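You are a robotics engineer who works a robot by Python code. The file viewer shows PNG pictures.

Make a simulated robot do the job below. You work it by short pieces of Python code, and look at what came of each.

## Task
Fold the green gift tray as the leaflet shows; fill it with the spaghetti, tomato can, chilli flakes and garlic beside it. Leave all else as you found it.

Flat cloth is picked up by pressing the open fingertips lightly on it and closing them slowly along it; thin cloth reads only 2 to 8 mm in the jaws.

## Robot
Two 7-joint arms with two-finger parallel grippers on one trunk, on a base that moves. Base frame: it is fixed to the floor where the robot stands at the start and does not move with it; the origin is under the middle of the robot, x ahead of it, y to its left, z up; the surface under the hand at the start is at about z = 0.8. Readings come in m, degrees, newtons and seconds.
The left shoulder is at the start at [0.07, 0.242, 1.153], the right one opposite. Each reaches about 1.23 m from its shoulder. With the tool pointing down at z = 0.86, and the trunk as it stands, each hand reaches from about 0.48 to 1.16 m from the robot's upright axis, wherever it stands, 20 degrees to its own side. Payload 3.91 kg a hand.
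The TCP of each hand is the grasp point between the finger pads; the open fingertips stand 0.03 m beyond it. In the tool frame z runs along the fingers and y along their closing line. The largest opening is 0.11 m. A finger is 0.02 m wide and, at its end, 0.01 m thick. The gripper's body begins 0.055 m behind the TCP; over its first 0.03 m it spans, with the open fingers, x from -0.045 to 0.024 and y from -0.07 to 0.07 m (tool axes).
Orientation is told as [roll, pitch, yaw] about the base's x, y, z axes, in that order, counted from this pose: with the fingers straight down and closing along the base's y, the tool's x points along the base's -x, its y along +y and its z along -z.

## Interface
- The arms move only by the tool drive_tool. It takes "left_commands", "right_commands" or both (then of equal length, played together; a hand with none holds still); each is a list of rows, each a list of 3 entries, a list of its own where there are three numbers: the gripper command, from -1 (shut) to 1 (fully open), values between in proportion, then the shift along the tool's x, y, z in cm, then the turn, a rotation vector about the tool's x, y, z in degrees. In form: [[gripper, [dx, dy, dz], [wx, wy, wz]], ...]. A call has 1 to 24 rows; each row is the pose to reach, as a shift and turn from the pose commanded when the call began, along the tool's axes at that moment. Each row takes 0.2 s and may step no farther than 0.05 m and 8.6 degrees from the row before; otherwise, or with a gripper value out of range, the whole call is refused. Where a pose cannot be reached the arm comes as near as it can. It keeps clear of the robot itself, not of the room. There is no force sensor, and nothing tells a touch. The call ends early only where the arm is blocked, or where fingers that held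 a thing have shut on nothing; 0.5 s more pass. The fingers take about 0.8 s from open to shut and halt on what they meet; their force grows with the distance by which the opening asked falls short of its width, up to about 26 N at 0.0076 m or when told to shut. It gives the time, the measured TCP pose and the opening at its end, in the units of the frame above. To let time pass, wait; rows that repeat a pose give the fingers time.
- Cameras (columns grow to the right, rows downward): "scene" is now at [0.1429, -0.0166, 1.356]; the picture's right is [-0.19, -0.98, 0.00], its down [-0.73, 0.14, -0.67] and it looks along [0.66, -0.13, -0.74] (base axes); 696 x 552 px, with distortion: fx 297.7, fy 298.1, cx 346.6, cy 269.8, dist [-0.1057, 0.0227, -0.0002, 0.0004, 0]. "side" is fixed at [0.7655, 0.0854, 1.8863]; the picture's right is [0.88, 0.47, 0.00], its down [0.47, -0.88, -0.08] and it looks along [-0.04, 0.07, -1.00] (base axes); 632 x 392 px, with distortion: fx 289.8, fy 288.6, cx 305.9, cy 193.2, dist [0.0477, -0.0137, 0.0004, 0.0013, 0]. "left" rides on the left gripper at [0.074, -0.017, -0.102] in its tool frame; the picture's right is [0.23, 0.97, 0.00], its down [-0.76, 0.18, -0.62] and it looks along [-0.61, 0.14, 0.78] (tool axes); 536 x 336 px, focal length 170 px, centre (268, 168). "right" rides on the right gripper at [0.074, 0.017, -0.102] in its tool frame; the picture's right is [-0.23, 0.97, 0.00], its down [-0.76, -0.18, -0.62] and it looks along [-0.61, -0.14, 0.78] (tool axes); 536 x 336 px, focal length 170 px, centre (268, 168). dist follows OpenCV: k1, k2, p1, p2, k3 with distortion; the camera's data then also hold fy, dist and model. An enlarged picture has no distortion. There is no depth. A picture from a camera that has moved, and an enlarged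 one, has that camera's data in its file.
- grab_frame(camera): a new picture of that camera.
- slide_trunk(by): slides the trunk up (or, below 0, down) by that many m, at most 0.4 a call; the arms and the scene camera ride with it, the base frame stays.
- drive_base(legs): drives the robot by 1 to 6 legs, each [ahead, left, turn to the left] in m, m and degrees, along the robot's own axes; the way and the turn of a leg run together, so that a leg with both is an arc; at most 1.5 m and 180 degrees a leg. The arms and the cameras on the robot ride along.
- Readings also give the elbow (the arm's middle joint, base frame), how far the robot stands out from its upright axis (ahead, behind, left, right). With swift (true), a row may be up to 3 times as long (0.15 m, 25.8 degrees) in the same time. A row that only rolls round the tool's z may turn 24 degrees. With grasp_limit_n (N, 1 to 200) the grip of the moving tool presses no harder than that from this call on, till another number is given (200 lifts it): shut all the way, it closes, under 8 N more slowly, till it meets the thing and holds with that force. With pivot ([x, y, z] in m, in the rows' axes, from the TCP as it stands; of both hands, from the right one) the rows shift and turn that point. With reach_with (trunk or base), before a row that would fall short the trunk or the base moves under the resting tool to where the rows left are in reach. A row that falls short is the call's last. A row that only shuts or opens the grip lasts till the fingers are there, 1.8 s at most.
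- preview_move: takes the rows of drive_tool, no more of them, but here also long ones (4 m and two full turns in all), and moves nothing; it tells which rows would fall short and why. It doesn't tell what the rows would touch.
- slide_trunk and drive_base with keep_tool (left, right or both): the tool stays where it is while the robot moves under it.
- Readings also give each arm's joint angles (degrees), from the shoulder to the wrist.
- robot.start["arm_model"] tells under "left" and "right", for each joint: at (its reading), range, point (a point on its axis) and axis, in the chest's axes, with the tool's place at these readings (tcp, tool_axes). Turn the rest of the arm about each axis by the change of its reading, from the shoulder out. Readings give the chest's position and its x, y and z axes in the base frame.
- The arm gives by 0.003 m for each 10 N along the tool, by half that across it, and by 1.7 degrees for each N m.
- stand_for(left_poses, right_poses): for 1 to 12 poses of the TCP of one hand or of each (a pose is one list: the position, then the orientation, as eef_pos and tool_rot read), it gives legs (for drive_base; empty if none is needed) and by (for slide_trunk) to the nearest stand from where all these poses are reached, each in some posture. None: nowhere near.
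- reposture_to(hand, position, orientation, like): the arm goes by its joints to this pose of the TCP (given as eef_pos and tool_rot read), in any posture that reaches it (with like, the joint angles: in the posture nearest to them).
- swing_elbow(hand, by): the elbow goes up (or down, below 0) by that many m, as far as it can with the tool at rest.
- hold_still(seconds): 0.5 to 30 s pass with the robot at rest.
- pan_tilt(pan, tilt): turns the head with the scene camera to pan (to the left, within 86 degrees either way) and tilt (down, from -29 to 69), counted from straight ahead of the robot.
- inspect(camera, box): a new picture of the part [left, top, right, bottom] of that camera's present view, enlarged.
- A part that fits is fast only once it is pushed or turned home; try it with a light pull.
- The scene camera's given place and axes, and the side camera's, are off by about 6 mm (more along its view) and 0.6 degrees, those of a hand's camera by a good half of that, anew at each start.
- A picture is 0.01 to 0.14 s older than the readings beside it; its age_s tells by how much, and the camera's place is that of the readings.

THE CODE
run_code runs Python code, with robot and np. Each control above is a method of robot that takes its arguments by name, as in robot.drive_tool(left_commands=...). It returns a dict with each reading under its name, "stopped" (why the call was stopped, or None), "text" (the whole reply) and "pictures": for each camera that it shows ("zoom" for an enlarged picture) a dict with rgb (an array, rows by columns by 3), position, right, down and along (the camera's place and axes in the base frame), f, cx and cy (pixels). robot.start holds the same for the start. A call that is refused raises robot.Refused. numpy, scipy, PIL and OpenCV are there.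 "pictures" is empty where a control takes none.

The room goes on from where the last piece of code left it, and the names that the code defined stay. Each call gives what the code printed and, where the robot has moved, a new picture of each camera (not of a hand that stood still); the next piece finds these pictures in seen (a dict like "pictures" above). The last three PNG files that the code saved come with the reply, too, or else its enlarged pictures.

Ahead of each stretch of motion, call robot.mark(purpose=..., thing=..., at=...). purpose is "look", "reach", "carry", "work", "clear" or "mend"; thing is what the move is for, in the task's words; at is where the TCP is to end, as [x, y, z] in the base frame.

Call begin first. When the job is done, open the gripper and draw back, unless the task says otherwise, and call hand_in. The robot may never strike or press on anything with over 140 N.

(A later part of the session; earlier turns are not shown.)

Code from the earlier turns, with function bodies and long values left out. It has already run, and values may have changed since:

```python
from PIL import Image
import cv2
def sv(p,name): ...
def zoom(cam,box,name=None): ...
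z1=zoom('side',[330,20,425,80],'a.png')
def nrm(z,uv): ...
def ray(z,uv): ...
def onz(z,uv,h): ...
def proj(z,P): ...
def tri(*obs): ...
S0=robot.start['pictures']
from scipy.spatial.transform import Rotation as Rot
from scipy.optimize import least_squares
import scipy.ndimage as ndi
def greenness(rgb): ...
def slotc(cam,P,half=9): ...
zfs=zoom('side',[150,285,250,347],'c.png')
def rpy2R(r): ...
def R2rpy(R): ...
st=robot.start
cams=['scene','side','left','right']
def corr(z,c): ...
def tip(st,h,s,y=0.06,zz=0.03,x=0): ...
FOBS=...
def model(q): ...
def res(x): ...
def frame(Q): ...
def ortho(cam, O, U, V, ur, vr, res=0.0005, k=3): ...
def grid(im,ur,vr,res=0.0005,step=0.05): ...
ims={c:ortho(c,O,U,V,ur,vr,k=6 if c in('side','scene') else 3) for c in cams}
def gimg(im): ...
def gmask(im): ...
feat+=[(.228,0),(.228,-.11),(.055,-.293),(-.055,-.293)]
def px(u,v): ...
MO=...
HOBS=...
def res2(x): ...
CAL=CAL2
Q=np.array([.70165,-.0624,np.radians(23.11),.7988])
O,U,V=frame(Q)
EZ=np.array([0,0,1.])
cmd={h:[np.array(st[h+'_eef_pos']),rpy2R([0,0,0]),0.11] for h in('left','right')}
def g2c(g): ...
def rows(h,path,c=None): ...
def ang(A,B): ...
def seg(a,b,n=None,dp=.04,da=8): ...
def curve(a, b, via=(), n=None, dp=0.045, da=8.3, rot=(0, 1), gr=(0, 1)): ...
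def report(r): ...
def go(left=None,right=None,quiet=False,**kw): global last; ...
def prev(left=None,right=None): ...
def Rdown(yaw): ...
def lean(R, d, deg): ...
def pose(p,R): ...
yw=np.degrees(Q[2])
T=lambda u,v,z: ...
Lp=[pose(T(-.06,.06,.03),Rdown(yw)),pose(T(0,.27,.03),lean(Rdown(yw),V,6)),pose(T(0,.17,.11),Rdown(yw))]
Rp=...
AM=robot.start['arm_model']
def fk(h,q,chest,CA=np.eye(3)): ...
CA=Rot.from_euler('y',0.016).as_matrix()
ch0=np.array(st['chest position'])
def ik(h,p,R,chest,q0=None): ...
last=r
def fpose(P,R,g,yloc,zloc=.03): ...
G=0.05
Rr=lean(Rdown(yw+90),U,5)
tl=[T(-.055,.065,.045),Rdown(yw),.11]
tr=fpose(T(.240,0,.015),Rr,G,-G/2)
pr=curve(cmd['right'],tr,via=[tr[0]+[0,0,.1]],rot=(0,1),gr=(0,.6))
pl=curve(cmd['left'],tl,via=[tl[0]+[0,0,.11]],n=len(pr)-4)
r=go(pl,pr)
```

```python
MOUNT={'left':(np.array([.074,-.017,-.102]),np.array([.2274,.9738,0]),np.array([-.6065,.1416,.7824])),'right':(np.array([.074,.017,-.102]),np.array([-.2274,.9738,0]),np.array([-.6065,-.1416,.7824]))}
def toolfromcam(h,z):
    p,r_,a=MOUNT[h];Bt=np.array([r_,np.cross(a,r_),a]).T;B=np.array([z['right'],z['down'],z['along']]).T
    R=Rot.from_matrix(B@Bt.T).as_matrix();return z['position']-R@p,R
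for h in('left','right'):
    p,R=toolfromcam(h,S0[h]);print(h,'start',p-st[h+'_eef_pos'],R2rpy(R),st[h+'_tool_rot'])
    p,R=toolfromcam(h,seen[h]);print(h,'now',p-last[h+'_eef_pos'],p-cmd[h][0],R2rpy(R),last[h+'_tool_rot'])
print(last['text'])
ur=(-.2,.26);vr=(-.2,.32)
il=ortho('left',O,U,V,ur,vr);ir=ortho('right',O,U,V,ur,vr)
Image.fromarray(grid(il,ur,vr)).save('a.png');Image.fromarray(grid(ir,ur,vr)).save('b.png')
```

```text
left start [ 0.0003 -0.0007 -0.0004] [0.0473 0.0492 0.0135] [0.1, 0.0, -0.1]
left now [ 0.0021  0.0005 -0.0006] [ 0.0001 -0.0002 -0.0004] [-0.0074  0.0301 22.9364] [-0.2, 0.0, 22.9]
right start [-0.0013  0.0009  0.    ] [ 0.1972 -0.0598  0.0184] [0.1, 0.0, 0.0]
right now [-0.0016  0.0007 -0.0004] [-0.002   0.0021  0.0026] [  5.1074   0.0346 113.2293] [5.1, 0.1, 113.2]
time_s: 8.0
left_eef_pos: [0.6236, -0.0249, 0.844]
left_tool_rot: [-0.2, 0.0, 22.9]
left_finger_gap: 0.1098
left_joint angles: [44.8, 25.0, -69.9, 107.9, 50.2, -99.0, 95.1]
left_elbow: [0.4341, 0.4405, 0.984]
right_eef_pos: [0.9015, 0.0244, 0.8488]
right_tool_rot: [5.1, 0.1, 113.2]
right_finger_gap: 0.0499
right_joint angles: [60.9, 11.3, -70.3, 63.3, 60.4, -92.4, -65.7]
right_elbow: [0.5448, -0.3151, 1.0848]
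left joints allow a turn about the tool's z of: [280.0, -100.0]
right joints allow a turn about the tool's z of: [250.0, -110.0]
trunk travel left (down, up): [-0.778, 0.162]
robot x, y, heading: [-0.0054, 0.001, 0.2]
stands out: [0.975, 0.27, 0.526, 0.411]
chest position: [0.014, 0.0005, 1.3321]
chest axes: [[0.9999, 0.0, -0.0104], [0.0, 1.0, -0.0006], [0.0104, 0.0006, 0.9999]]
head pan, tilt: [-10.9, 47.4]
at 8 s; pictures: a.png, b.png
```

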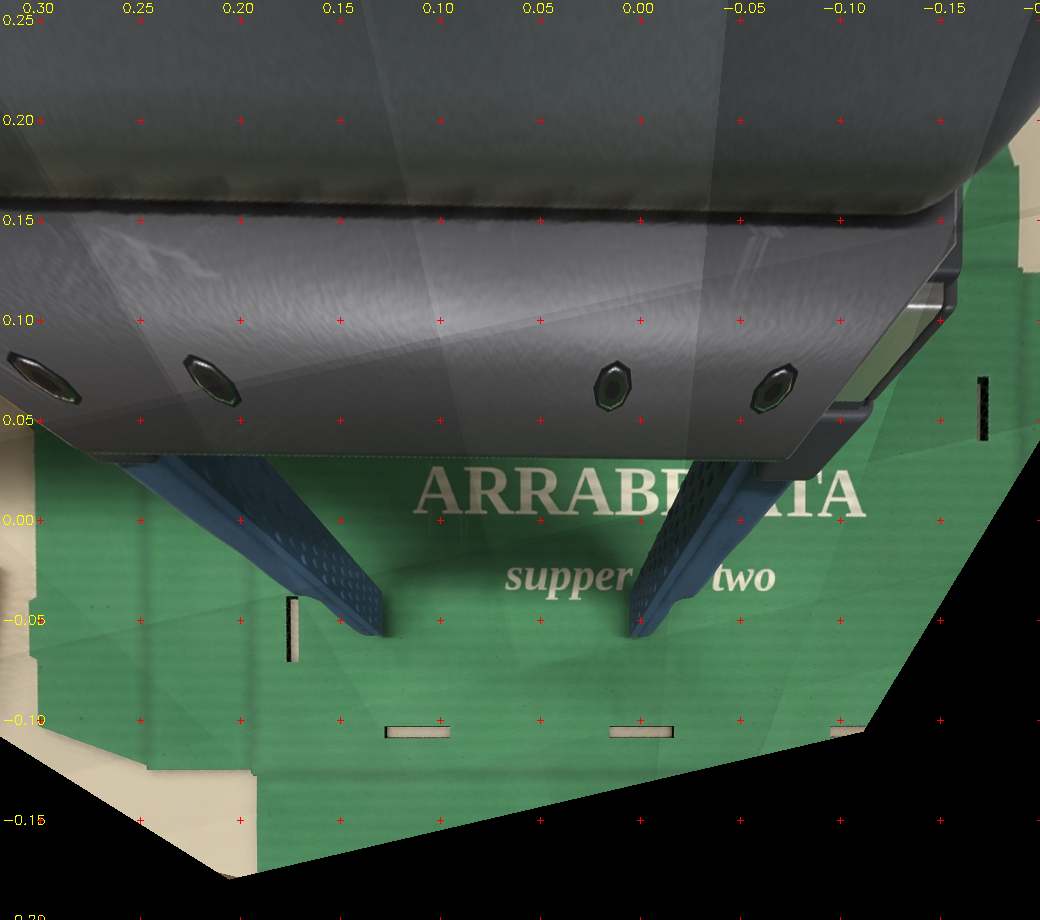

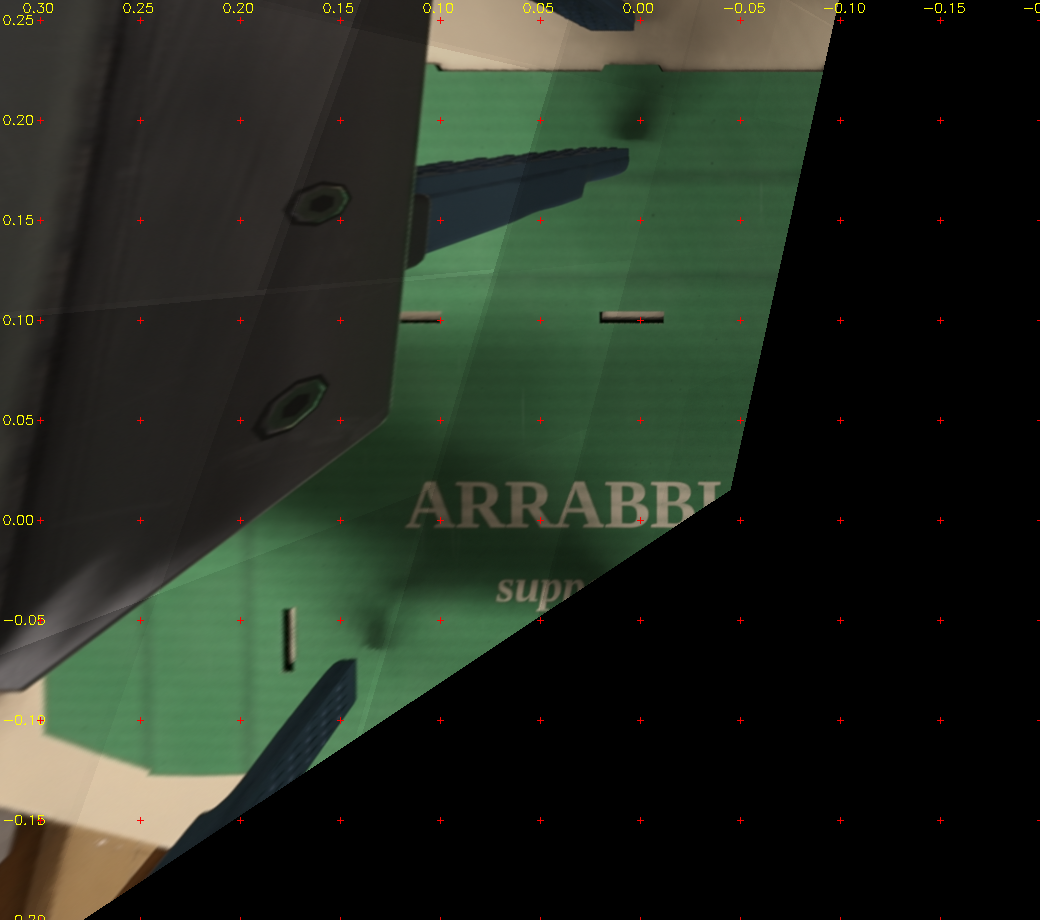

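```python
ur=(-.3,.3);vr=(-.36,.36)
def gm2(im):
    a=cv2.GaussianBlur(im,(0,0),1.0).astype(np.float32);return (a[...,0]/(ndi.uniform_filter(a[...,1],41)+3)).astype(np.float32)
ref2=gm2(ims['side'])
feat2=feat+[(.228,.11),(-.055,.293),(.055,.293)]
def match(cam,im=None,z=None,thr=.88,Qq=None):
    O_,U_,V_=frame(Q if Qq is None else Qq)
    if im is None: im=ortho(cam,O_,U_,V_,(-.3,.3),(-.36,.36),k=6 if cam in('side','scene') else 3);z=robot.grab_frame(camera=cam)['pictures'][cam]
    g=gm2(im);out=[]
    for i,(u,v) in enumerate(feat2):
        x_,y_=int(round((.36-v)/.0005)),int(round((.3-u)/.0005));Tm=ref2[y_-32:y_+33,x_-36:x_+37]
        if (im[y_-48:y_+49,x_-52:x_+53].sum(-1)==0).any():continue
        m=cv2.matchTemplate(g[y_-56:y_+57,x_-60:x_+61],Tm,cv2.TM_CCOEFF_NORMED);_,mx,_,l=cv2.minMaxLoc(m)
        if mx<thr or not(0<l[0]<48 and 0<l[1]<48):continue
        f=lambda a,b,c_:0.5*(a-c_)/(a-2*b+c_)
        dx=l[0]-24+f(*m[l[1],l[0]-1:l[0]+2]);dy=l[1]-24+f(*m[l[1]-1:l[1]+2,l[0]])
        P=O_+U_*(u-dy*.0005)+V_*(v-dx*.0005);out.append((i,proj(corr(z,CAL[cam]),P)))
    return (cam,{k:v for k,v in z.items() if k!='rgb'},out)
VIEWS=[(c,S0[c],[(i,uv) for i,cc,uv in MO if cc==c and not(c=='left' and i==9)]) for c in cams]+[match(c) for c in('left','right','scene')]
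print([(v[0],[o[0] for o in v[2]]) for v in VIEWS[4:]])
isfl=np.array([abs(u)>.13 or abs(v)>.2 for u,v in feat2]);nf=len(feat2)
def res3(x):
    C={c:x[4+6*i:10+6*i] for i,c in enumerate(cams)};P=x[28:28+3*nf].reshape(-1,3);N=x[28+3*nf:].reshape(-1,6);r=[]
    for (c,z,ob),nz in zip(VIEWS,N):
        zz=corr(corr(z,C[c]),nz);ii=[o[0] for o in ob];r+=list(((proj(zz,P[ii]+[0,0,x[0]])-np.array([o[1] for o in ob]))/0.15).ravel())
    r+=list(P[:,2]/np.where(isfl,.004,.0002))+list((N/np.r_[[.0003]*3,[np.radians(.05)]*3]).ravel())
    for cam,z,Pp,uv in FOBS: r+=list((proj(corr(z,C[cam]),Pp)-uv)/4)
    for h,z,s_,xx,uv in HOBS:
        p,R=toolfromcam(h,z);r+=list((proj(corr(z,C[h]),p+R@np.array([xx*x[3],s_*x[1],x[2]]))-uv)/1.5)
    r+=[(x[1]-.055)/.0005,(x[2]-.03)/.001,(x[3]-1)/.05]
    for c in cams:
        s=1 if c in('scene','side') else .6
        r+=list(C[c][:3]/(np.array([.004,.004,.008])*s))+list(C[c][3:]/(np.radians(.45)*s))
    return np.array(r)
x1=np.r_[.801,.055,.03,1,np.concatenate([CAL[c] for c in cams]),np.concatenate([T(u,v,0)*[1,1,0] for u,v in feat2]),np.zeros(6*len(VIEWS))]
s=least_squares(res3,x1,loss='soft_l1',f_scale=1.5,x_scale=1e-3);x=s.x;print(x[:4],s.cost,np.sqrt(np.diag(np.linalg.pinv(s.jac.T@s.jac)))[:4])
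CAL3={c:x[4+6*i:10+6*i] for i,c in enumerate(cams)}
for c in cams:print(c,CAL3[c][:3],np.degrees(CAL3[c][3:]))
P3=x[28:28+3*nf].reshape(-1,3)
M,_=cv2.estimateAffinePartial2D(np.array(feat2)[~isfl]*1000,P3[~isfl,:2]*1000);print(M,np.hypot(M[0,0],M[1,0]),np.degrees(np.arctan2(M[1,0],M[0,0])))
for f_,p in zip(feat2,P3):print(f_,round((p-O)@U,4),round((p-O)@V,4),round(p[2]*1000,1))
print(x[28+3*nf:].reshape(-1,6)*1000)
```

```text
[('left', [0, 1, 2, 5, 6, 8, 12, 15, 26]), ('right', [0, 1, 17, 21]), ('scene', [4, 5, 6, 8, 12, 13, 15, 17, 18, 19, 22, 24, 25, 26])]
[0.8022 0.0559 0.0299 0.9742] 55.559126191432334 [0.0008 0.0003 0.0008 0.013 ]
scene [-0.0032  0.0019  0.0017] [0.241  0.2678 0.6928]
side [0.0006 0.0003 0.0059] [-0.1528 -0.5369  0.2609]
left [ 0.0002 -0.0002  0.001 ] [-0.2094  0.0099  0.058 ]
right [ 0.0002 -0.0031  0.0033] [-0.066  -0.3442 -0.2239]
[[  0.9191  -0.3906 699.4911]
 [  0.3906   0.9191 -62.8417]] 0.9986403499053769 23.024600313799176
(0.012, 0.095) 0.0102 0.0954 0.2
(0.012, 0.06) 0.0103 0.0605 0.2
(0.012, 0.02) 0.0103 0.0204 0.0
(0.012, -0.02) 0.01 -0.0196 0.0
(0.012, -0.06) 0.01 -0.0595 0.0
(0.012, -0.095) 0.01 -0.0945 0.0
(-0.03, 0.05) -0.0318 0.0503 -0.0
(-0.03, 0) -0.032 0.0004 -0.0
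(-0.03, -0.05) -0.032 -0.0495 0.1
(0.125, 0.19) 0.1225 0.1898 -0.0
(0.226, 0.166) 0.2235 0.166 -3.7
(0.102, 0.291) 0.1004 0.291 -0.9
(0.125, -0.19) 0.1217 -0.1893 -0.2
(0.226, -0.166) 0.2221 -0.1655 0.8
(0.102, -0.291) 0.099 -0.2902 0.1
(-0.125, 0.19) -0.1274 0.1904 -0.2
(-0.226, 0.166) -0.2275 0.1662 1.1
(-0.102, 0.291) -0.1039 0.2911 -0.8
(-0.125, -0.19) -0.1278 -0.1893 -0.0
(-0.226, -0.166) -0.2286 -0.1652 -0.2
(-0.102, -0.291) -0.1048 -0.2902 -0.0
(0.228, 0) 0.2248 -0.0 -0.1
(0.228, -0.11) 0.225 -0.1099 -0.4
(0.055, -0.293) 0.0521 -0.2923 -0.1
(-0.055, -0.293) -0.0579 -0.2923 -0.1
(0.228, 0.11) 0.225 0.1098 -0.0
(-0.055, 0.293) -0.0577 0.2934 0.7
(0.055, 0.293) 0.0642 0.2038 0.0
[[ 0.0216  0.0408 -0.2331 -0.0272  0.4167  0.1331]
 [ 0.0081 -0.0293  0.0203  0.2489 -0.0263  0.1108]
 [-0.0773  0.0283  0.0175 -0.2136  0.2515  0.4411]
 [ 0.1108  0.2927  0.0902 -0.4974 -0.1926  0.6643]
 [ 0.8641 -0.2138 -0.1131  0.3386  0.2453 -0.5397]
 [-0.0701 -0.2421 -0.0681  0.3548  0.0722 -0.9687]
 [-0.0129 -0.0799  0.194   0.3756 -0.1916  0.0985]]
at 8 s; pictures: 321_zoom.png, 322_zoom.png, 323_zoom.png
```

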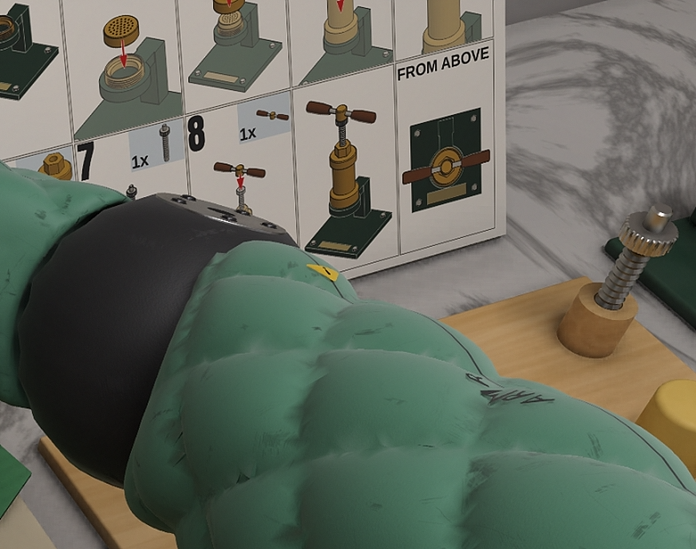

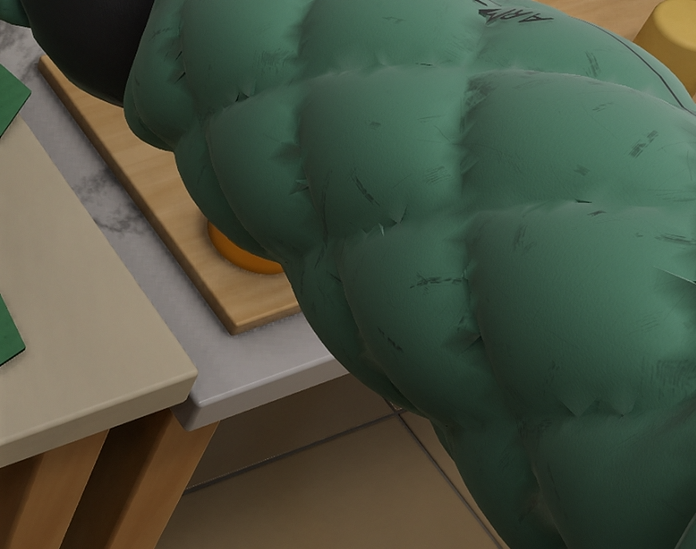

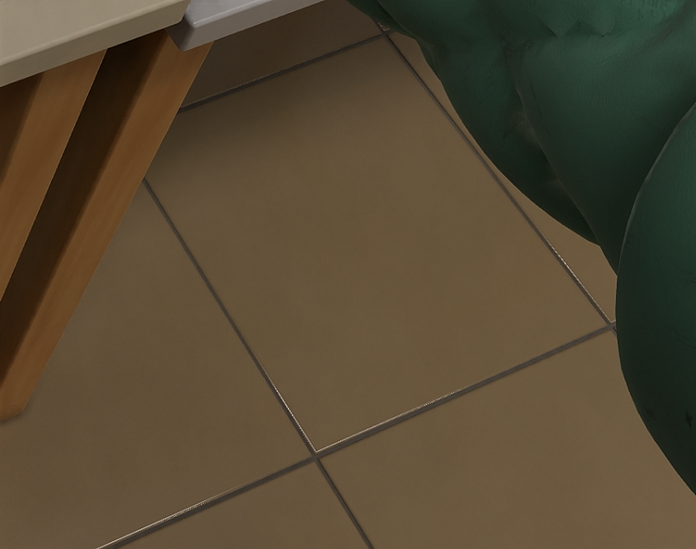

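```python
CAL=CAL3;Q=np.array([.6993,-.0629,np.radians(23.05),.8024]);O,U,V=frame(Q);yw=np.degrees(Q[2])
def meas(h):
    z=robot.grab_frame(camera=h)['pictures'][h];return toolfromcam(h,z)
def uvz(P): return np.array([(P-O)@U,(P-O)@V,P[2]-O[2]])
def rebase(h):
    p,R=meas(h);cmd[h][0]=0.7*p+0.3*np.array(last[h+'_eef_pos'])
def errs():
    for h in('left','right'):
        p,R=meas(h);d=p-cmd[h][0];print(h,'cam err uvz mm',np.round(np.array([d@U,d@V,d[2]])*1000,1),'rot',np.round(Rot.from_matrix(cmd[h][1].T@R).as_rotvec(degrees=True),2),'tcp uvz',uvz(p))
def mark(p,t,at): robot.mark(purpose=p,thing=t,at=[float(a) for a in at])
def fz(h,name=None,box=None):
    z=zoom(h,box or [180,100,360,213]);
    if name: Image.fromarray((255*(z['rgb']/255.)**0.7).astype(np.uint8)).resize((1072,672),Image.LANCZOS).save(name)
    return z
rebase('right')
Rr=lean(Rdown(yw+90),U,5)
tl=[T(-.055,.065,.03-.004),Rdown(yw),.11]
tr=fpose(T(.233,0,-.003),Rr,G,-G/2)
mark('reach','green gift tray, far flap',tr[0])
r=go(seg(cmd['left'],tl,3),seg(cmd['right'],tr,3));errs()
z=fz('right','a.png')
```

```text
left [ 0.6239 -0.0249  0.832 ] err mm [ 0.7 -0.3  3.6] rot [-0.1, -0.1, 22.9] aerr 0.2 gap 0.1095 [44.2, 24.9, -70.3, 107.3, 49.3, -98.3, 94.8]
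right [0.8942 0.0197 0.8323] err mm [1.  0.1 0.8] rot [5.0, 0.1, 113.2] aerr 0.2 gap 0.0503 [59.8, 11.9, -70.5, 63.8, 59.8, -91.5, -65.6]
t 9.0 chest [0.0132, 0.0003, 1.3318] stopped None
left cam err uvz mm [-0.1 -1.3  3.2] rot [-0.02 -0.13  0.18] tcp uvz [-0.0551  0.0637  0.0292]
right cam err uvz mm [ 0.7 -0.   1.7] rot [ 0.03  0.04 -0.17] tcp uvz [ 0.2114 -0.      0.0308]
at 9 s; pictures: scene, right, left, side, a.png
```

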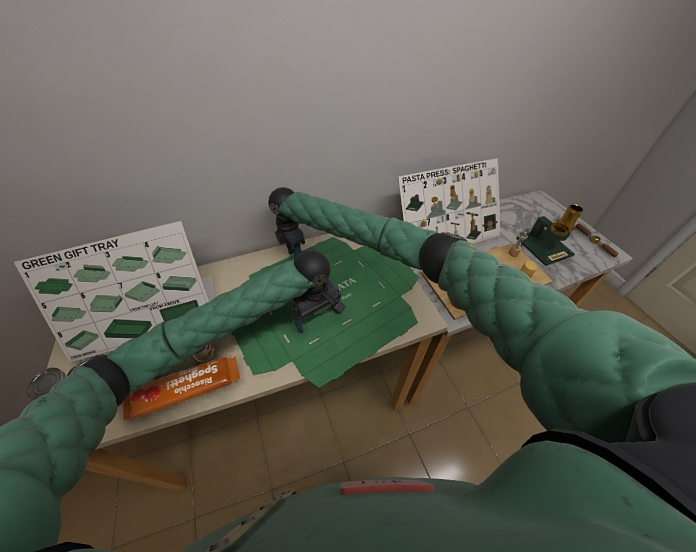

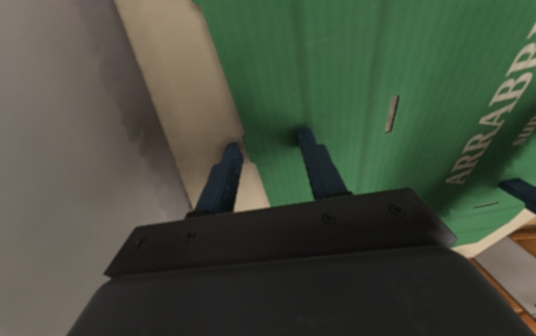

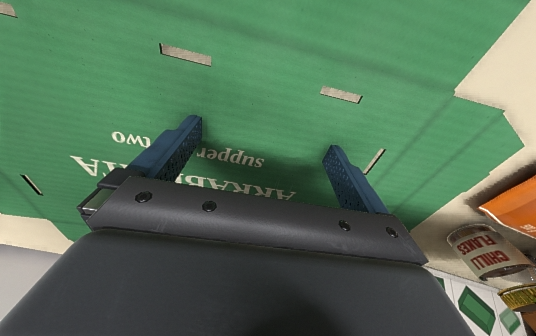

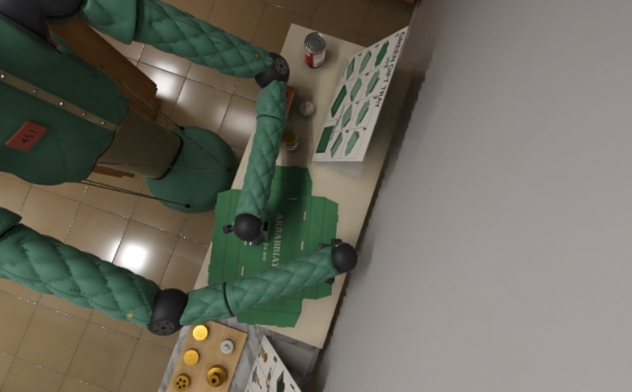

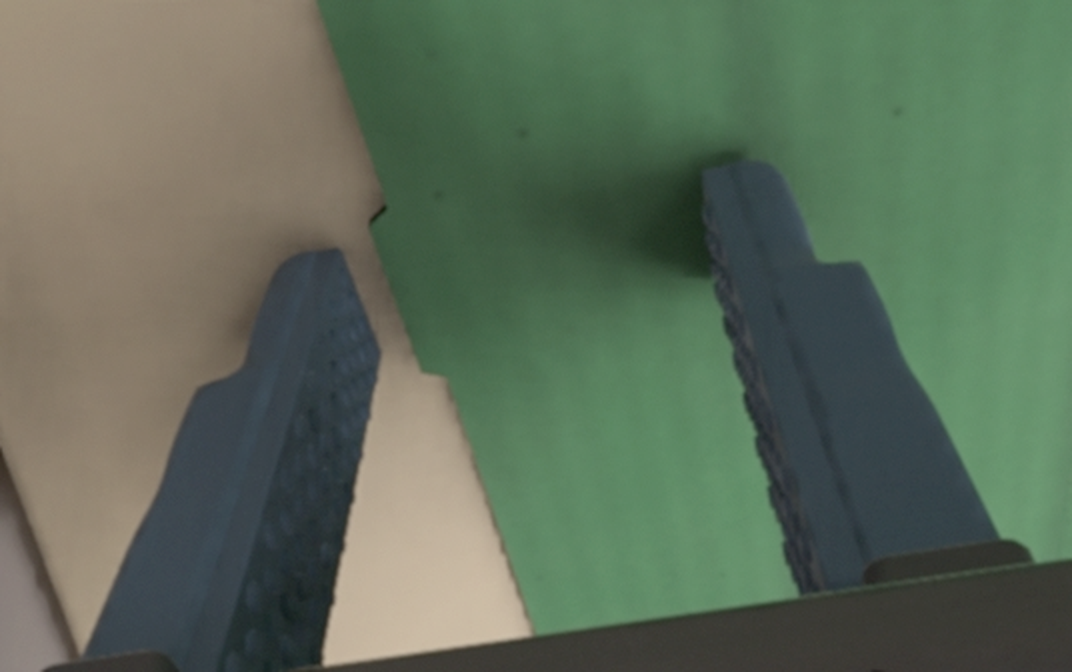

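```python
zc_=corr(z,CAL['right'])
for nm,uv,h_ in(('pad1',(340,250),.8008),('pad2',(380,352),.8008),('tab1',(370,224),.8024),('tab2',(422,372),.8024),('edge',(386,210),.8024),('edge2',(446,378),.8024),('in1',(703,169),.8052)):
    print(nm,uvz(onz(zc_,np.array(uv)/2,h_)))
```

```text
pad1 [ 0.235  -0.0089 -0.0016]
pad2 [ 0.235   0.0096 -0.0016]
tab1 [ 0.2292 -0.0125  0.    ]
tab2 [0.2295 0.0139 0.    ]
edge [ 0.2264 -0.0139  0.    ]
edge2 [0.2262 0.0161 0.    ]
in1 [ 0.1828 -0.0098  0.0028]
at 9 s; pictures: none, as the robot has not moved
```

```python
uB=.1737;rad=.0513
path=[fpose(T(.228,0,-.003),Rr,G,-G/2),fpose(T(.225,0,-.0028),Rr,G,-G/2)]
for a in(3,10,20,32,44,55):
    path.append(fpose(T(uB+rad*np.cos(np.radians(a)),0,-.002+rad*np.sin(np.radians(a))),Rr,G,-G/2))
mark('work','green gift tray, far flap',path[-1][0])
r=go(right=path);errs();z=fz('right','a.png',[130,60,400,230])
```

```text
left [ 0.6223 -0.0259  0.8321] err mm [-0.9 -1.3  3.7] rot [0.0, 0.2, 22.8] aerr 0.3 gap 0.11 [44.2, 24.9, -70.2, 107.4, 49.7, -98.4, 94.8]
right [0.8658 0.0073 0.8746] err mm [ 0.1 -0.6  0.1] rot [5.1, 0.1, 113.2] aerr 0.2 gap 0.0503 [60.4, 16.0, -70.3, 73.0, 61.9, -95.3, -61.3]
t 11.2 chest [0.0116, 0.0004, 1.3305] stopped None
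left cam err uvz mm [-1.3 -0.8  4.3] rot [0.03 0.07 0.14] tcp uvz [-0.0563  0.0642  0.0303]
right cam err uvz mm [-0.5 -0.1  0.1] rot [-0.1  -0.07 -0.23] tcp uvz [ 0.1803 -0.0001  0.0722]
at 11 s; pictures: scene, right, side, a.png
```

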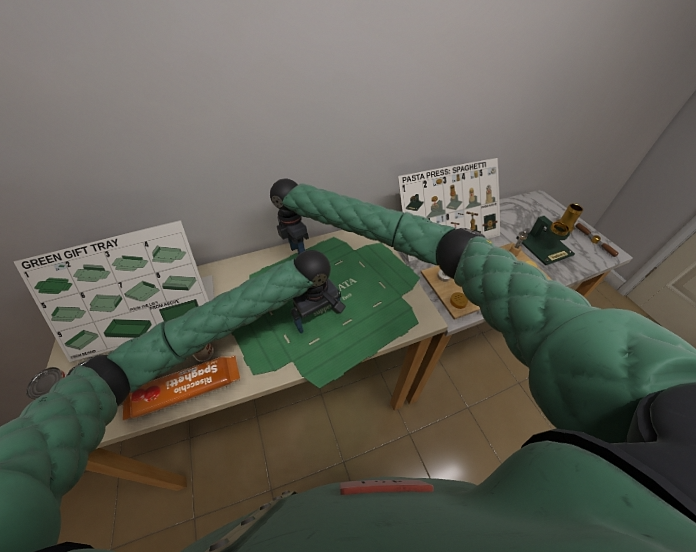

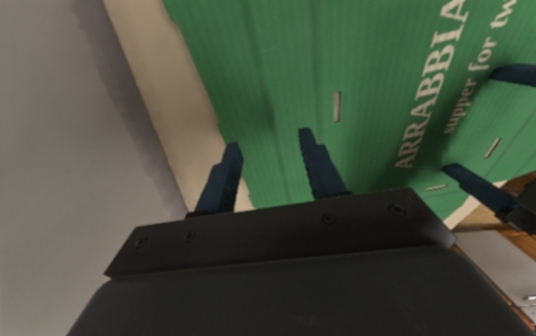

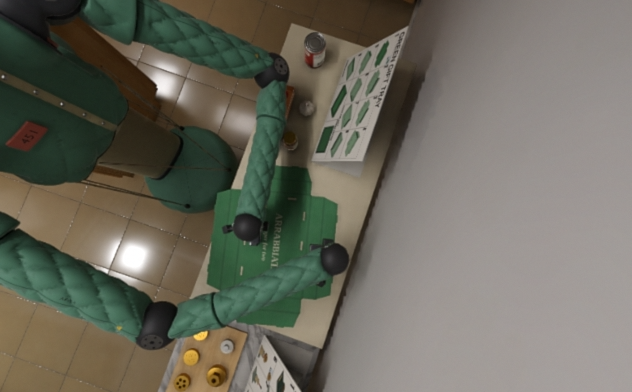

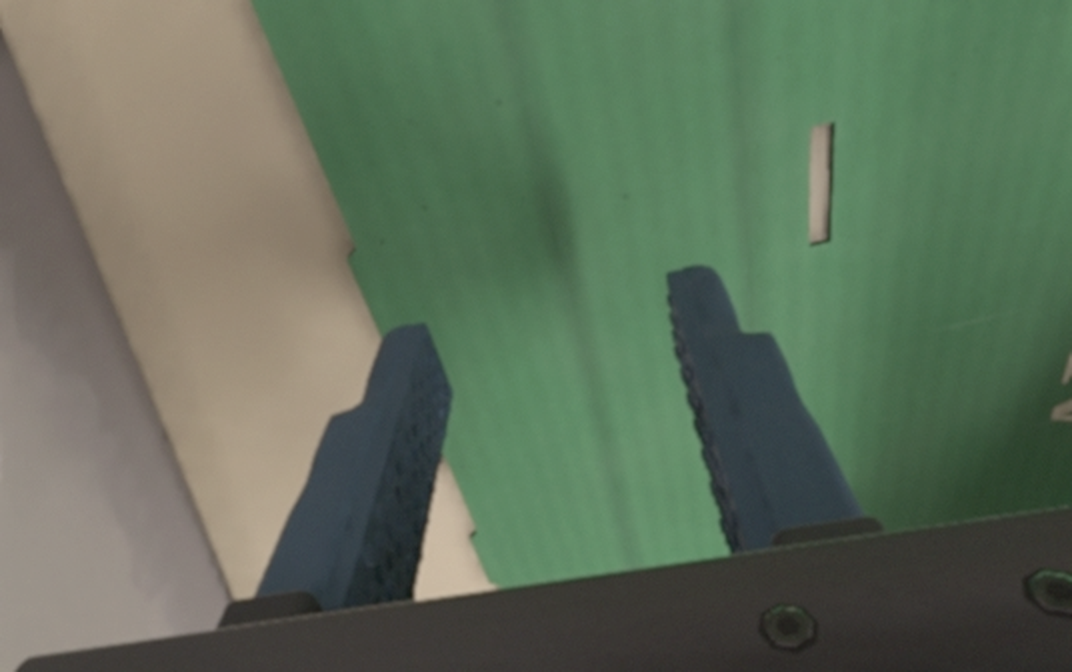

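```python
def track(cam='side',thr=.85,setq=True):
    global Q,O,U,V,yw
    c,z,ob=match(cam,thr=thr);z=corr(z,CAL[cam])
    A=np.array([feat2[i] for i,_ in ob]);B=np.array([onz(z,uv,Q[3])[:2] for _,uv in ob])
    f=lambda q:(A@np.array([[np.cos(q[2]),np.sin(q[2])],[-np.sin(q[2]),np.cos(q[2])]])+q[:2]-B).ravel()*1000
    s=least_squares(f,Q[:3],loss='cauchy',f_scale=.7,x_scale=1e-3);d=np.r_[s.x[:2]-Q[:2],0]
    print(cam,'n',len(ob),'shift uv mm %.1f %.1f  turn %.2f'%(d@U*1000,d@V*1000,np.degrees(s.x[2]-Q[2])),'res',dict(zip([i for i,_ in ob],np.round(np.linalg.norm(s.fun.reshape(-1,2),axis=1),1).tolist())))
    if setq:Q=np.r_[s.x,Q[3]];O,U,V=frame(Q);yw=np.degrees(Q[2])
track('side',setq=False);track('left',setq=False)
zc_=corr(z,CAL['right'])
for nm,uv in(('tab1',(348,258)),('edge',(356,250)),('tab3',(472,537)),('slot',(822,183))):
    print(nm,uvz(onz(zc_,np.array(uv)/2,.8024)))
zoom('scene',[240,215,356,307],'a.png')
```

```text
side n 20 shift uv mm -2.7 -0.5  turn -0.22 res {0: 0.2, 1: 0.1, 2: 0.0, 3: 0.1, 4: 0.1, 7: 0.2, 8: 0.1, 9: 0.7, 10: 0.5, 11: 0.9, 12: 0.5, 13: 0.5, 14: 0.7, 16: 0.4, 19: 0.2, 20: 1.0, 22: 6.5, 23: 0.6, 24: 3.4, 25: 0.6}
left n 6 shift uv mm -2.2 -1.0  turn -0.06 res {5: 0.1, 6: 0.3, 8: 0.3, 12: 1.6, 15: 0.7, 26: 0.2}
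tab1 [ 0.2262 -0.0128  0.    ]
edge [ 0.2234 -0.0143  0.    ]
tab3 [0.226  0.0976 0.    ]
slot [ 0.1019 -0.0008  0.    ]
at 11 s; pictures: a.png
```

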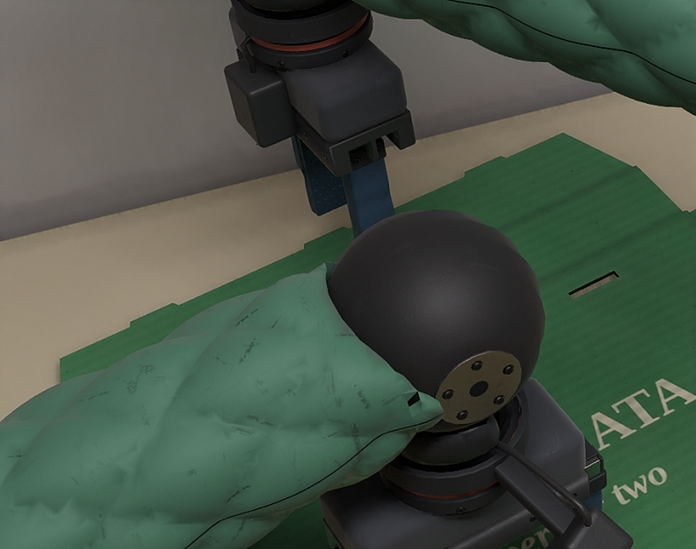

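```python
track('side')
zs_=corr(zoom('side',[290,170,400,360]),CAL['side'])
zz=corr(S0['side'],CAL['side'])
print('table corners',[uvz(onz(zz,p,.7998)) for p in((322,349),(378,176),(189.5,301),(292,23))])
print('wall foot',[onz(zz,p,0.0) for p in((329,348),(384,178))], [uvz(onz(zz,p,0.0)) for p in((329,348),(384,178))])
d=U*.087-V*.0125
tl=[cmd['left'][0]+d,cmd['left'][1],.11]
tr=[cmd['right'][0]+U*.05,cmd['right'][1],G]
mark('mend','green gift tray',tl[0])
pl=curve(cmd['left'],tl,n=7)
r=go(left=pl);errs()
Q[:2]+=d[:2];O,U,V=frame(Q);track('side')
sv(zoom('side',[190,150,400,340]),'a.png')
```

```text
side n 20 shift uv mm -2.7 -0.5  turn -0.22 res {0: 0.2, 1: 0.1, 2: 0.0, 3: 0.1, 4: 0.1, 7: 0.2, 8: 0.1, 9: 0.7, 10: 0.5, 11: 1.0, 12: 0.5, 13: 0.5, 14: 0.7, 16: 0.4, 19: 0.2, 20: 1.0, 22: 6.5, 23: 0.6, 24: 3.4, 25: 0.6}
table corners [array([ 0.2102, -0.3539, -0.0026]), array([ 0.3662,  0.2831, -0.0026]), array([-0.2794, -0.2325, -0.0026]), array([-0.0097,  0.85  , -0.0026])]
wall foot [array([ 1.2572, -0.5756, -0.    ]), array([1.0821, 0.5319, 0.    ])] [array([ 0.318 , -0.6885, -0.8024]), array([ 0.5863,  0.4002, -0.8024])]
left [ 0.7062 -0.0039  0.8337] err mm [-2.1 -1.5  5.3] rot [0.0, 0.2, 22.7] aerr 0.4 gap 0.11 [47.6, 24.2, -68.2, 98.1, 52.2, -95.7, 87.0]
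right [0.8659 0.0073 0.8747] err mm [ 0.2 -0.6  0.2] rot [5.1, 0.1, 113.2] aerr 0.2 gap 0.0503 [60.4, 16.0, -70.3, 72.9, 61.9, -95.2, -61.4]
t 12.9 chest [0.0125, -0.0004, 1.3327] stopped None
left cam err uvz mm [-1.3 -1.3  4.3] rot [0.01 0.15 0.21] tcp uvz [0.0331 0.0515 0.0303]
right cam err uvz mm [-0.5 -0.1  0.2] rot [-0.1  -0.07 -0.24] tcp uvz [0.1831 0.0011 0.0723]
side n 3 shift uv mm -9.4 -6.4  turn -0.77 res {9: 2.6, 11: 3.5, 23: 9.8}
at 13 s; pictures: scene, left, side, a.png
```

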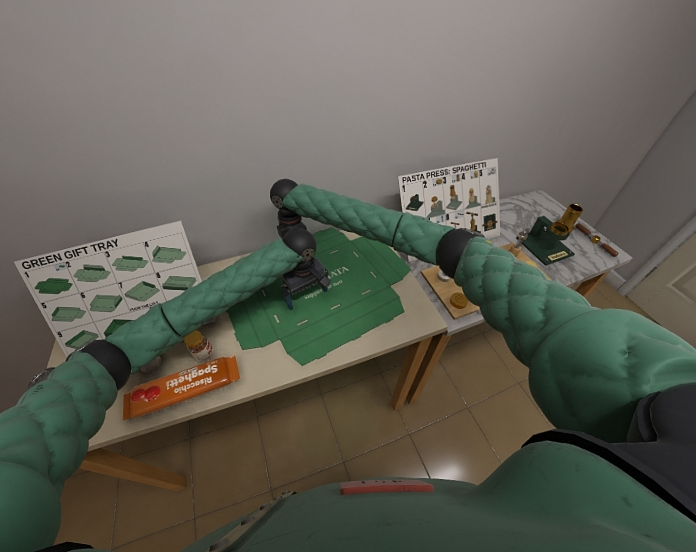

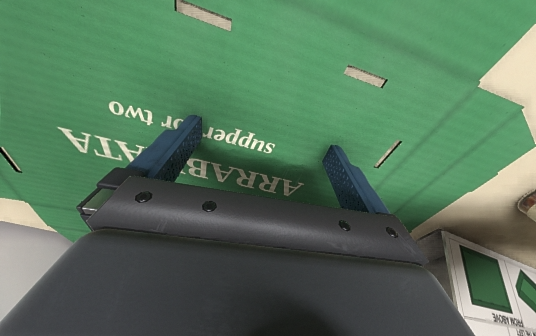

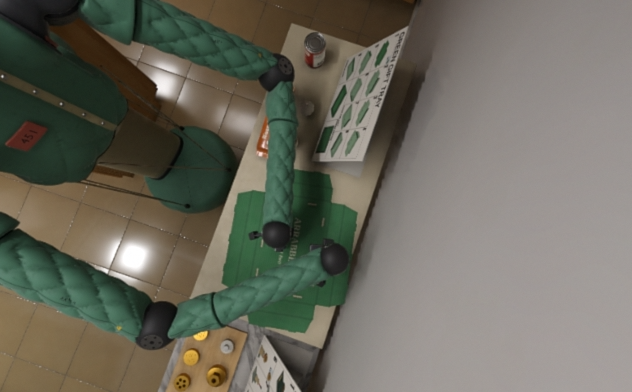

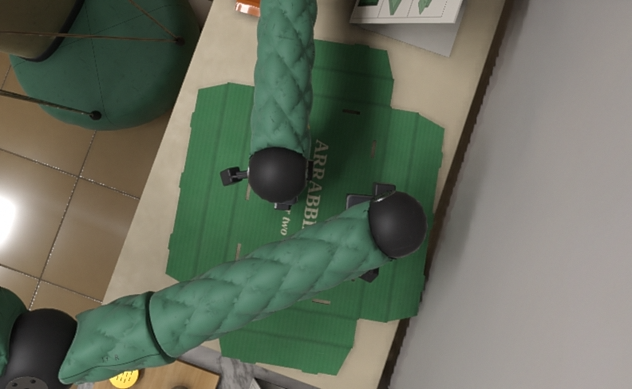

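```python
def setQ(q):
    global Q,O,U,V,yw
    Q=np.r_[q[:3],.8024];O,U,V=frame(Q);yw=np.degrees(Q[2])
def fitQ(A,B):
    A=np.array(A);B=np.array(B)[:,:2]
    f=lambda q:(A@np.array([[np.cos(q[2]),np.sin(q[2])],[-np.sin(q[2]),np.cos(q[2])]])+q[:2]-B).ravel()*1000
    s=least_squares(f,Q[:3],x_scale=1e-3);print('fit',s.x,np.degrees(s.x[2]),np.round(s.fun,1));setQ(s.x)
z=corr(zoom('side',[190,150,400,340]),CAL['side'])
fitQ([(-.226,.166),(-.226,-.166),(.226,.166),(.102,-.291)],[onz(z,p,.8024) for p in((198,89),(165,272),(444,128),(338,373))])
track('side')
def top(name='a.png',cam='side',ur=(-.35,.35),vr=(-.45,.5),h=0,res=.0008):
    im=ortho(cam,O+EZ*h,U,V,ur,vr,res=res,k=4);Image.fromarray(grid(im,ur,vr,res=res)).save(name)
top()
```

```text
fit [ 0.7589 -0.0457  0.3331] 19.084348526425924 [-1.2  1.1  1.1 -0.4 -0.1  2.6  0.2 -3.3]
side n 18 shift uv mm 0.3 -2.4  turn -0.24 res {0: 0.3, 1: 0.5, 2: 0.2, 3: 0.1, 8: 0.1, 9: 1.0, 10: 0.8, 11: 1.0, 12: 0.6, 13: 1.1, 14: 0.7, 15: 5.1, 19: 0.1, 20: 0.4, 22: 8.0, 23: 0.6, 24: 0.5, 25: 0.6}
at 13 s; pictures: a.png
```

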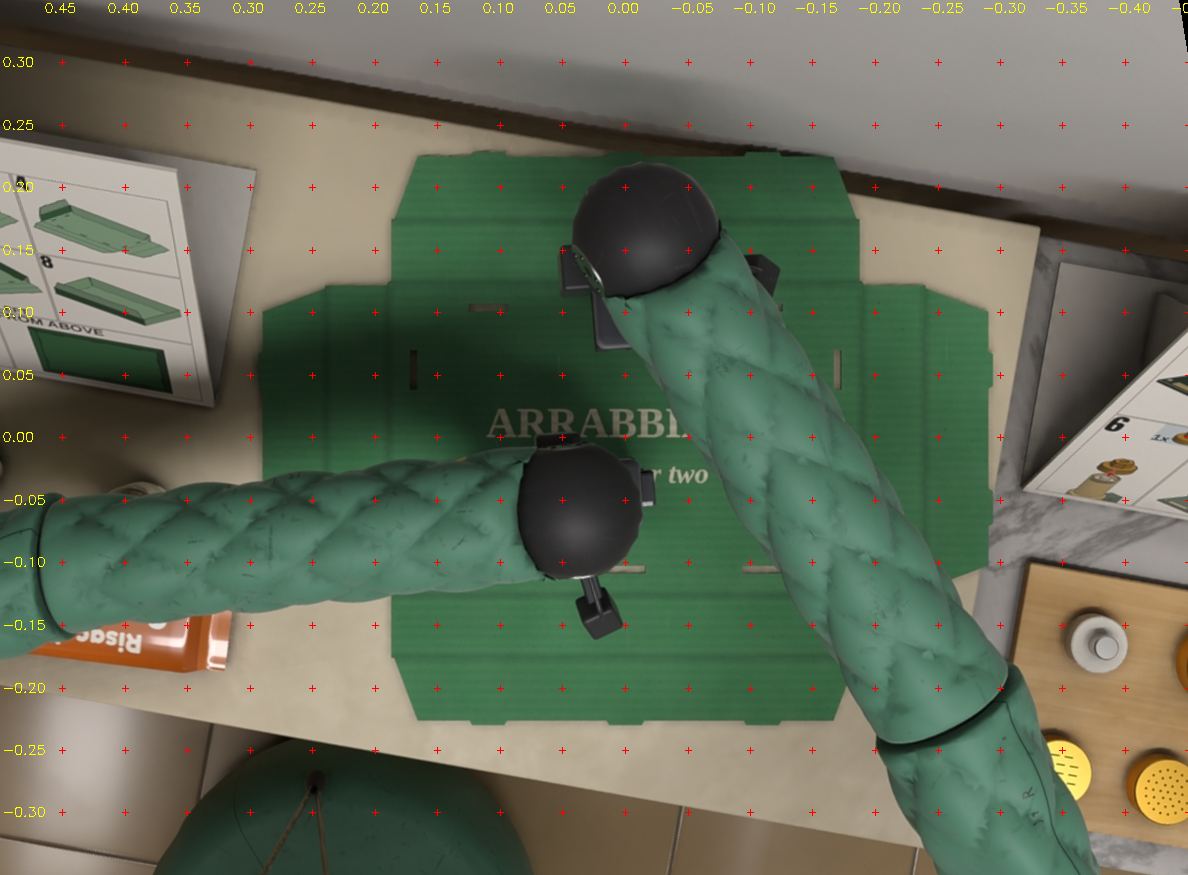

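```python
TABLE=[onz(corr(S0['side'],CAL['side']),p,.7998) for p in((322,349),(378,176),(189.5,301),(292,23))]
TFR=T(.169,-.332,-.0026);TFL=T(.310,.5,-.0026)
Bv=(TFL-TFR)/np.linalg.norm(TFL-TFR);Av=np.cross(Bv,EZ);print('table yaw',np.degrees(np.arctan2(Av[1],Av[0])))
z1c=corr(z1,CAL['side']);print('wall gap',[(onz(z1c,p,0)-TFR)@Av for p in((453,243),(527,0))])
mark('reach','green gift tray, far flap',T(.25,0,.02))
r=robot.drive_base(legs=[[.13,0,3]],keep_tool='left');last=r;print(r['text']);
for h in('left','right'):print(meas(h)[0],R2rpy(meas(h)[1]))
errs()
```

```text
table yaw 9.224872930884777
wall gap [np.float64(0.031137129774041657), np.float64(0.025473545795780487)]
time_s: 17.1
left_eef_pos: [0.7084, -0.0015, 0.8335]
left_tool_rot: [0.0, 0.0, 23.1]
left_finger_gap: 0.1101
left_joint angles: [44.9, 25.1, -70.2, 106.4, 50.1, -97.9, 92.5]
left_elbow: [0.4975, 0.451, 0.9843]
right_eef_pos: [0.9353, 0.0328, 0.8728]
right_tool_rot: [3.0, 0.2, 114.5]
right_finger_gap: 0.0503
right_joint angles: [59.8, 17.0, -70.2, 75.3, 60.5, -93.8, -59.9]
right_elbow: [0.6157, -0.353, 1.0773]
trunk travel left (down, up): [-0.777, 0.163]
robot x, y, heading: [0.0756, 0.0023, 1.8]
stands out: [0.928, 0.27, 0.526, 0.463]
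chest position: [0.0884, 0.0021, 1.3313]
chest axes: [[0.9995, 0.0293, -0.0103], [-0.0293, 0.9996, -0.0003], [0.0103, 0.0007, 0.9999]]
head pan, tilt: [-10.9, 47.4]
stopped in leg 1: the robot was blocked (the scanner: something stands in an arm's way); the commanded pose is now the measured one
[ 0.7086 -0.0029  0.8321] [-0.0286 -0.023  23.1117]
[0.9352 0.0326 0.8722] [  2.9092   0.1892 114.4354]
left cam err uvz mm [ 0.2 -0.6  3.7] rot [ 0.03 -0.02 -0.06] tcp uvz [-0.0341  0.0591  0.0297]
right cam err uvz mm [73.7  1.  -2.3] rot [ 2.09  0.28 -1.37] tcp uvz [0.1918 0.0196 0.0698]
at 17 s; pictures: scene, right, side
```

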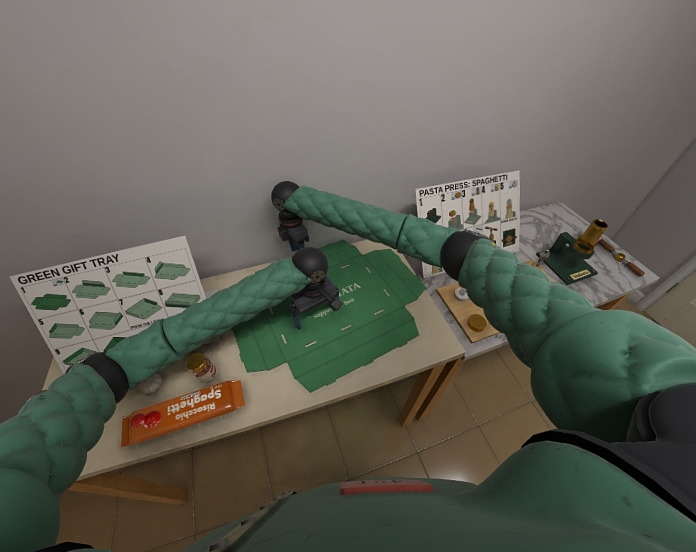

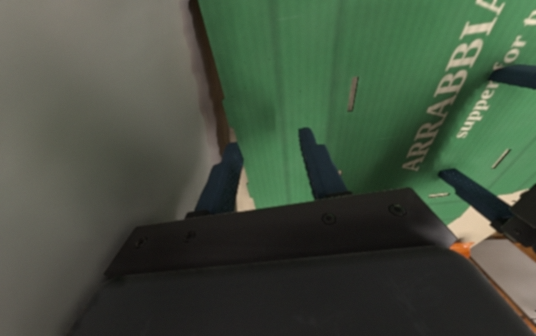

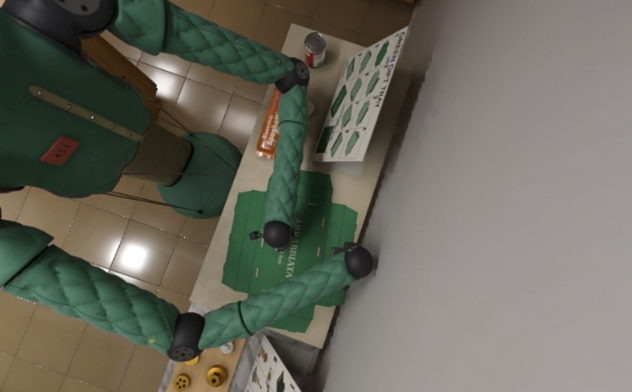

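```python
TNR=onz(corr(zfs,CAL['side']),(247,98),.7998);print(TNR,(TFR-TNR)@Av,(TFR-TNR)@Bv)
def ab(P): P=np.asarray(P);return np.array([(P-TNR)@Av,(P-TNR)@Bv,P[2]])
def AB(a,b,z): return np.array([*(TNR+Av*a+Bv*b)[:2],z])
print('tray',ab(O),yw-9.22)
p,R=meas('right');print('right wrist',ab(p-R[:,2]*.19),'tcp',ab(p))
im=ortho('side',TNR,Av,Bv,(-.15,.6),(-.25,1.15),res=.001,k=4);Image.fromarray(grid(im,(-.15,.6),(-.25,1.15),res=.001,step=.1)).save('a.png')
zm=zoom('scene',[410,265,526,380],'b.png')
zw=zoom('scene',[240,170,340,260],'c.png')
```

```text
[ 0.5277 -0.3857  0.7998] 0.5054613959027218 -0.002849681152206966
tray [0.2834 0.2962 0.8024] 9.623466115757187
right wrist [0.4784 0.3507 1.062 ] tcp [0.4692 0.3476 0.8722]
at 17 s; pictures: a.png, b.png, c.png
```

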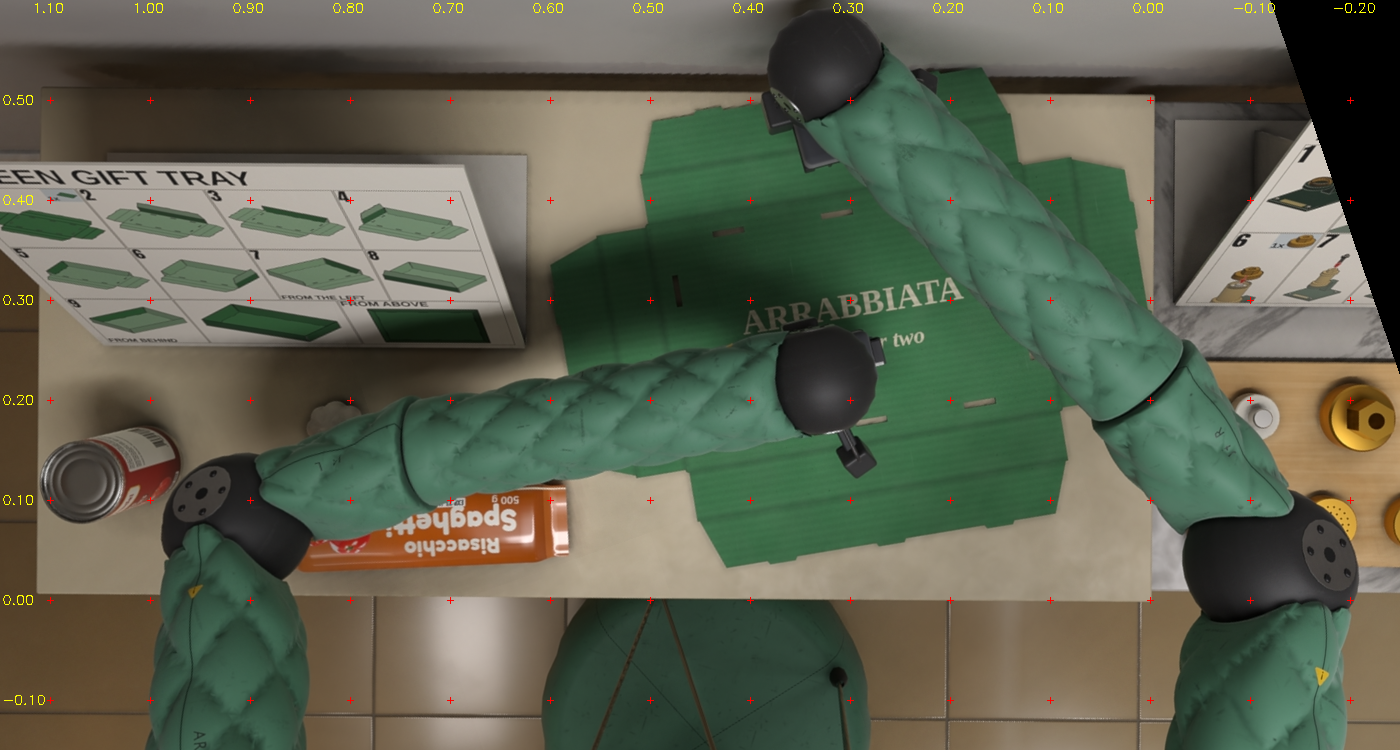

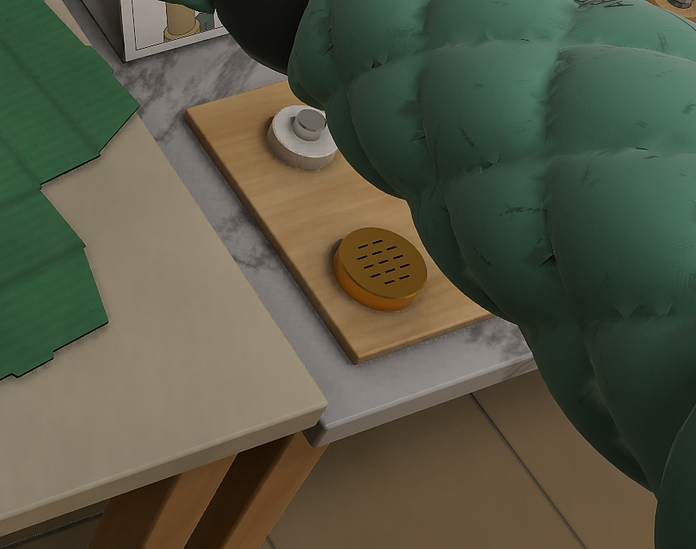

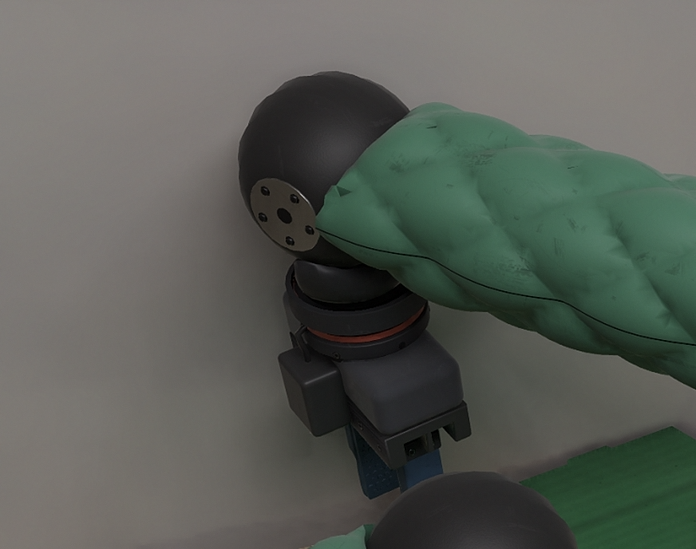

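```python
zmc=corr(zm,CAL['scene']);zfc=corr(zfs,CAL['side'])
P,e=tri((zmc,(357,358)),(zfc,(283,187)));print('board corner',ab(P),e)
for h in('left','right'):
    p,R=meas(h);cmd[h][0]=.7*p+.3*np.array(last[h+'_eef_pos']);cmd[h][1]=R
track('side')
ty=np.arctan2(Av[1],Av[0])
def slide_path(h,O1,th1,n,press=0,early=1.0):
    p0,R0_,g=cmd[h];out=[];d=O1-O;d[2]=0
    for t in np.arange(1,n+1)/n:
        e=.5*t+.5*(3*t*t-2*t**3);f=min(1,e/early);Rz=Rot.from_euler('z',(th1-Q[2])*f).as_matrix()
        out.append([O+Av*(d@Av)*e+Bv*(d@Bv)*f+Rz@(p0-O)-EZ*press,Rz@R0_,g])
    return out
O1=AB(.085,.272,.8024)
pl=[[cmd['left'][0]-EZ*.0045,cmd['left'][1],.11]]+slide_path('left',O1,ty,10,.0045,.5)
Rr=lean(Rdown(np.degrees(ty)+90),Av,26)
tr=fpose(AB(.085+.226+.015,.272-.045,.8024+.035),Rr,G,-G/2)
pr=curve(cmd['right'],tr,n=11,rot=(.4,1))
print([round(ab(p-R[:,2]*.19)[0],3) for p,R,g in pr],[round(np.linalg.norm(a[0]-b[0]),3) for a,b in zip(pl,pr)])
prev(pl,pr)
```

```text
board corner [ 0.0294 -0.0531  0.7686] [0.00033754095129744376, 0.0003375409512973787]
side n 17 shift uv mm 0.1 0.5  turn -0.20 res {0: 0.4, 2: 0.3, 3: 0.1, 4: 0.1, 5: 0.2, 8: 0.2, 9: 1.0, 10: 0.5, 11: 0.9, 12: 0.6, 13: 1.2, 14: 0.8, 15: 0.3, 18: 0.2, 19: 0.1, 23: 0.6, 25: 0.4}
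[np.float64(0.469), np.float64(0.456), np.float64(0.442), np.float64(0.427), np.float64(0.416), np.float64(0.414), np.float64(0.411), np.float64(0.408), np.float64(0.405), np.float64(0.402), np.float64(0.4)] [np.float64(0.224), np.float64(0.224), np.float64(0.227), np.float64(0.231), np.float64(0.237), np.float64(0.244), np.float64(0.255), np.float64(0.266), np.float64(0.276), np.float64(0.284), np.float64(0.289)]
every row is in reach
at 17 s; pictures: scene, side, 538_zoom.png, 539_zoom.png, 540_zoom.png
```

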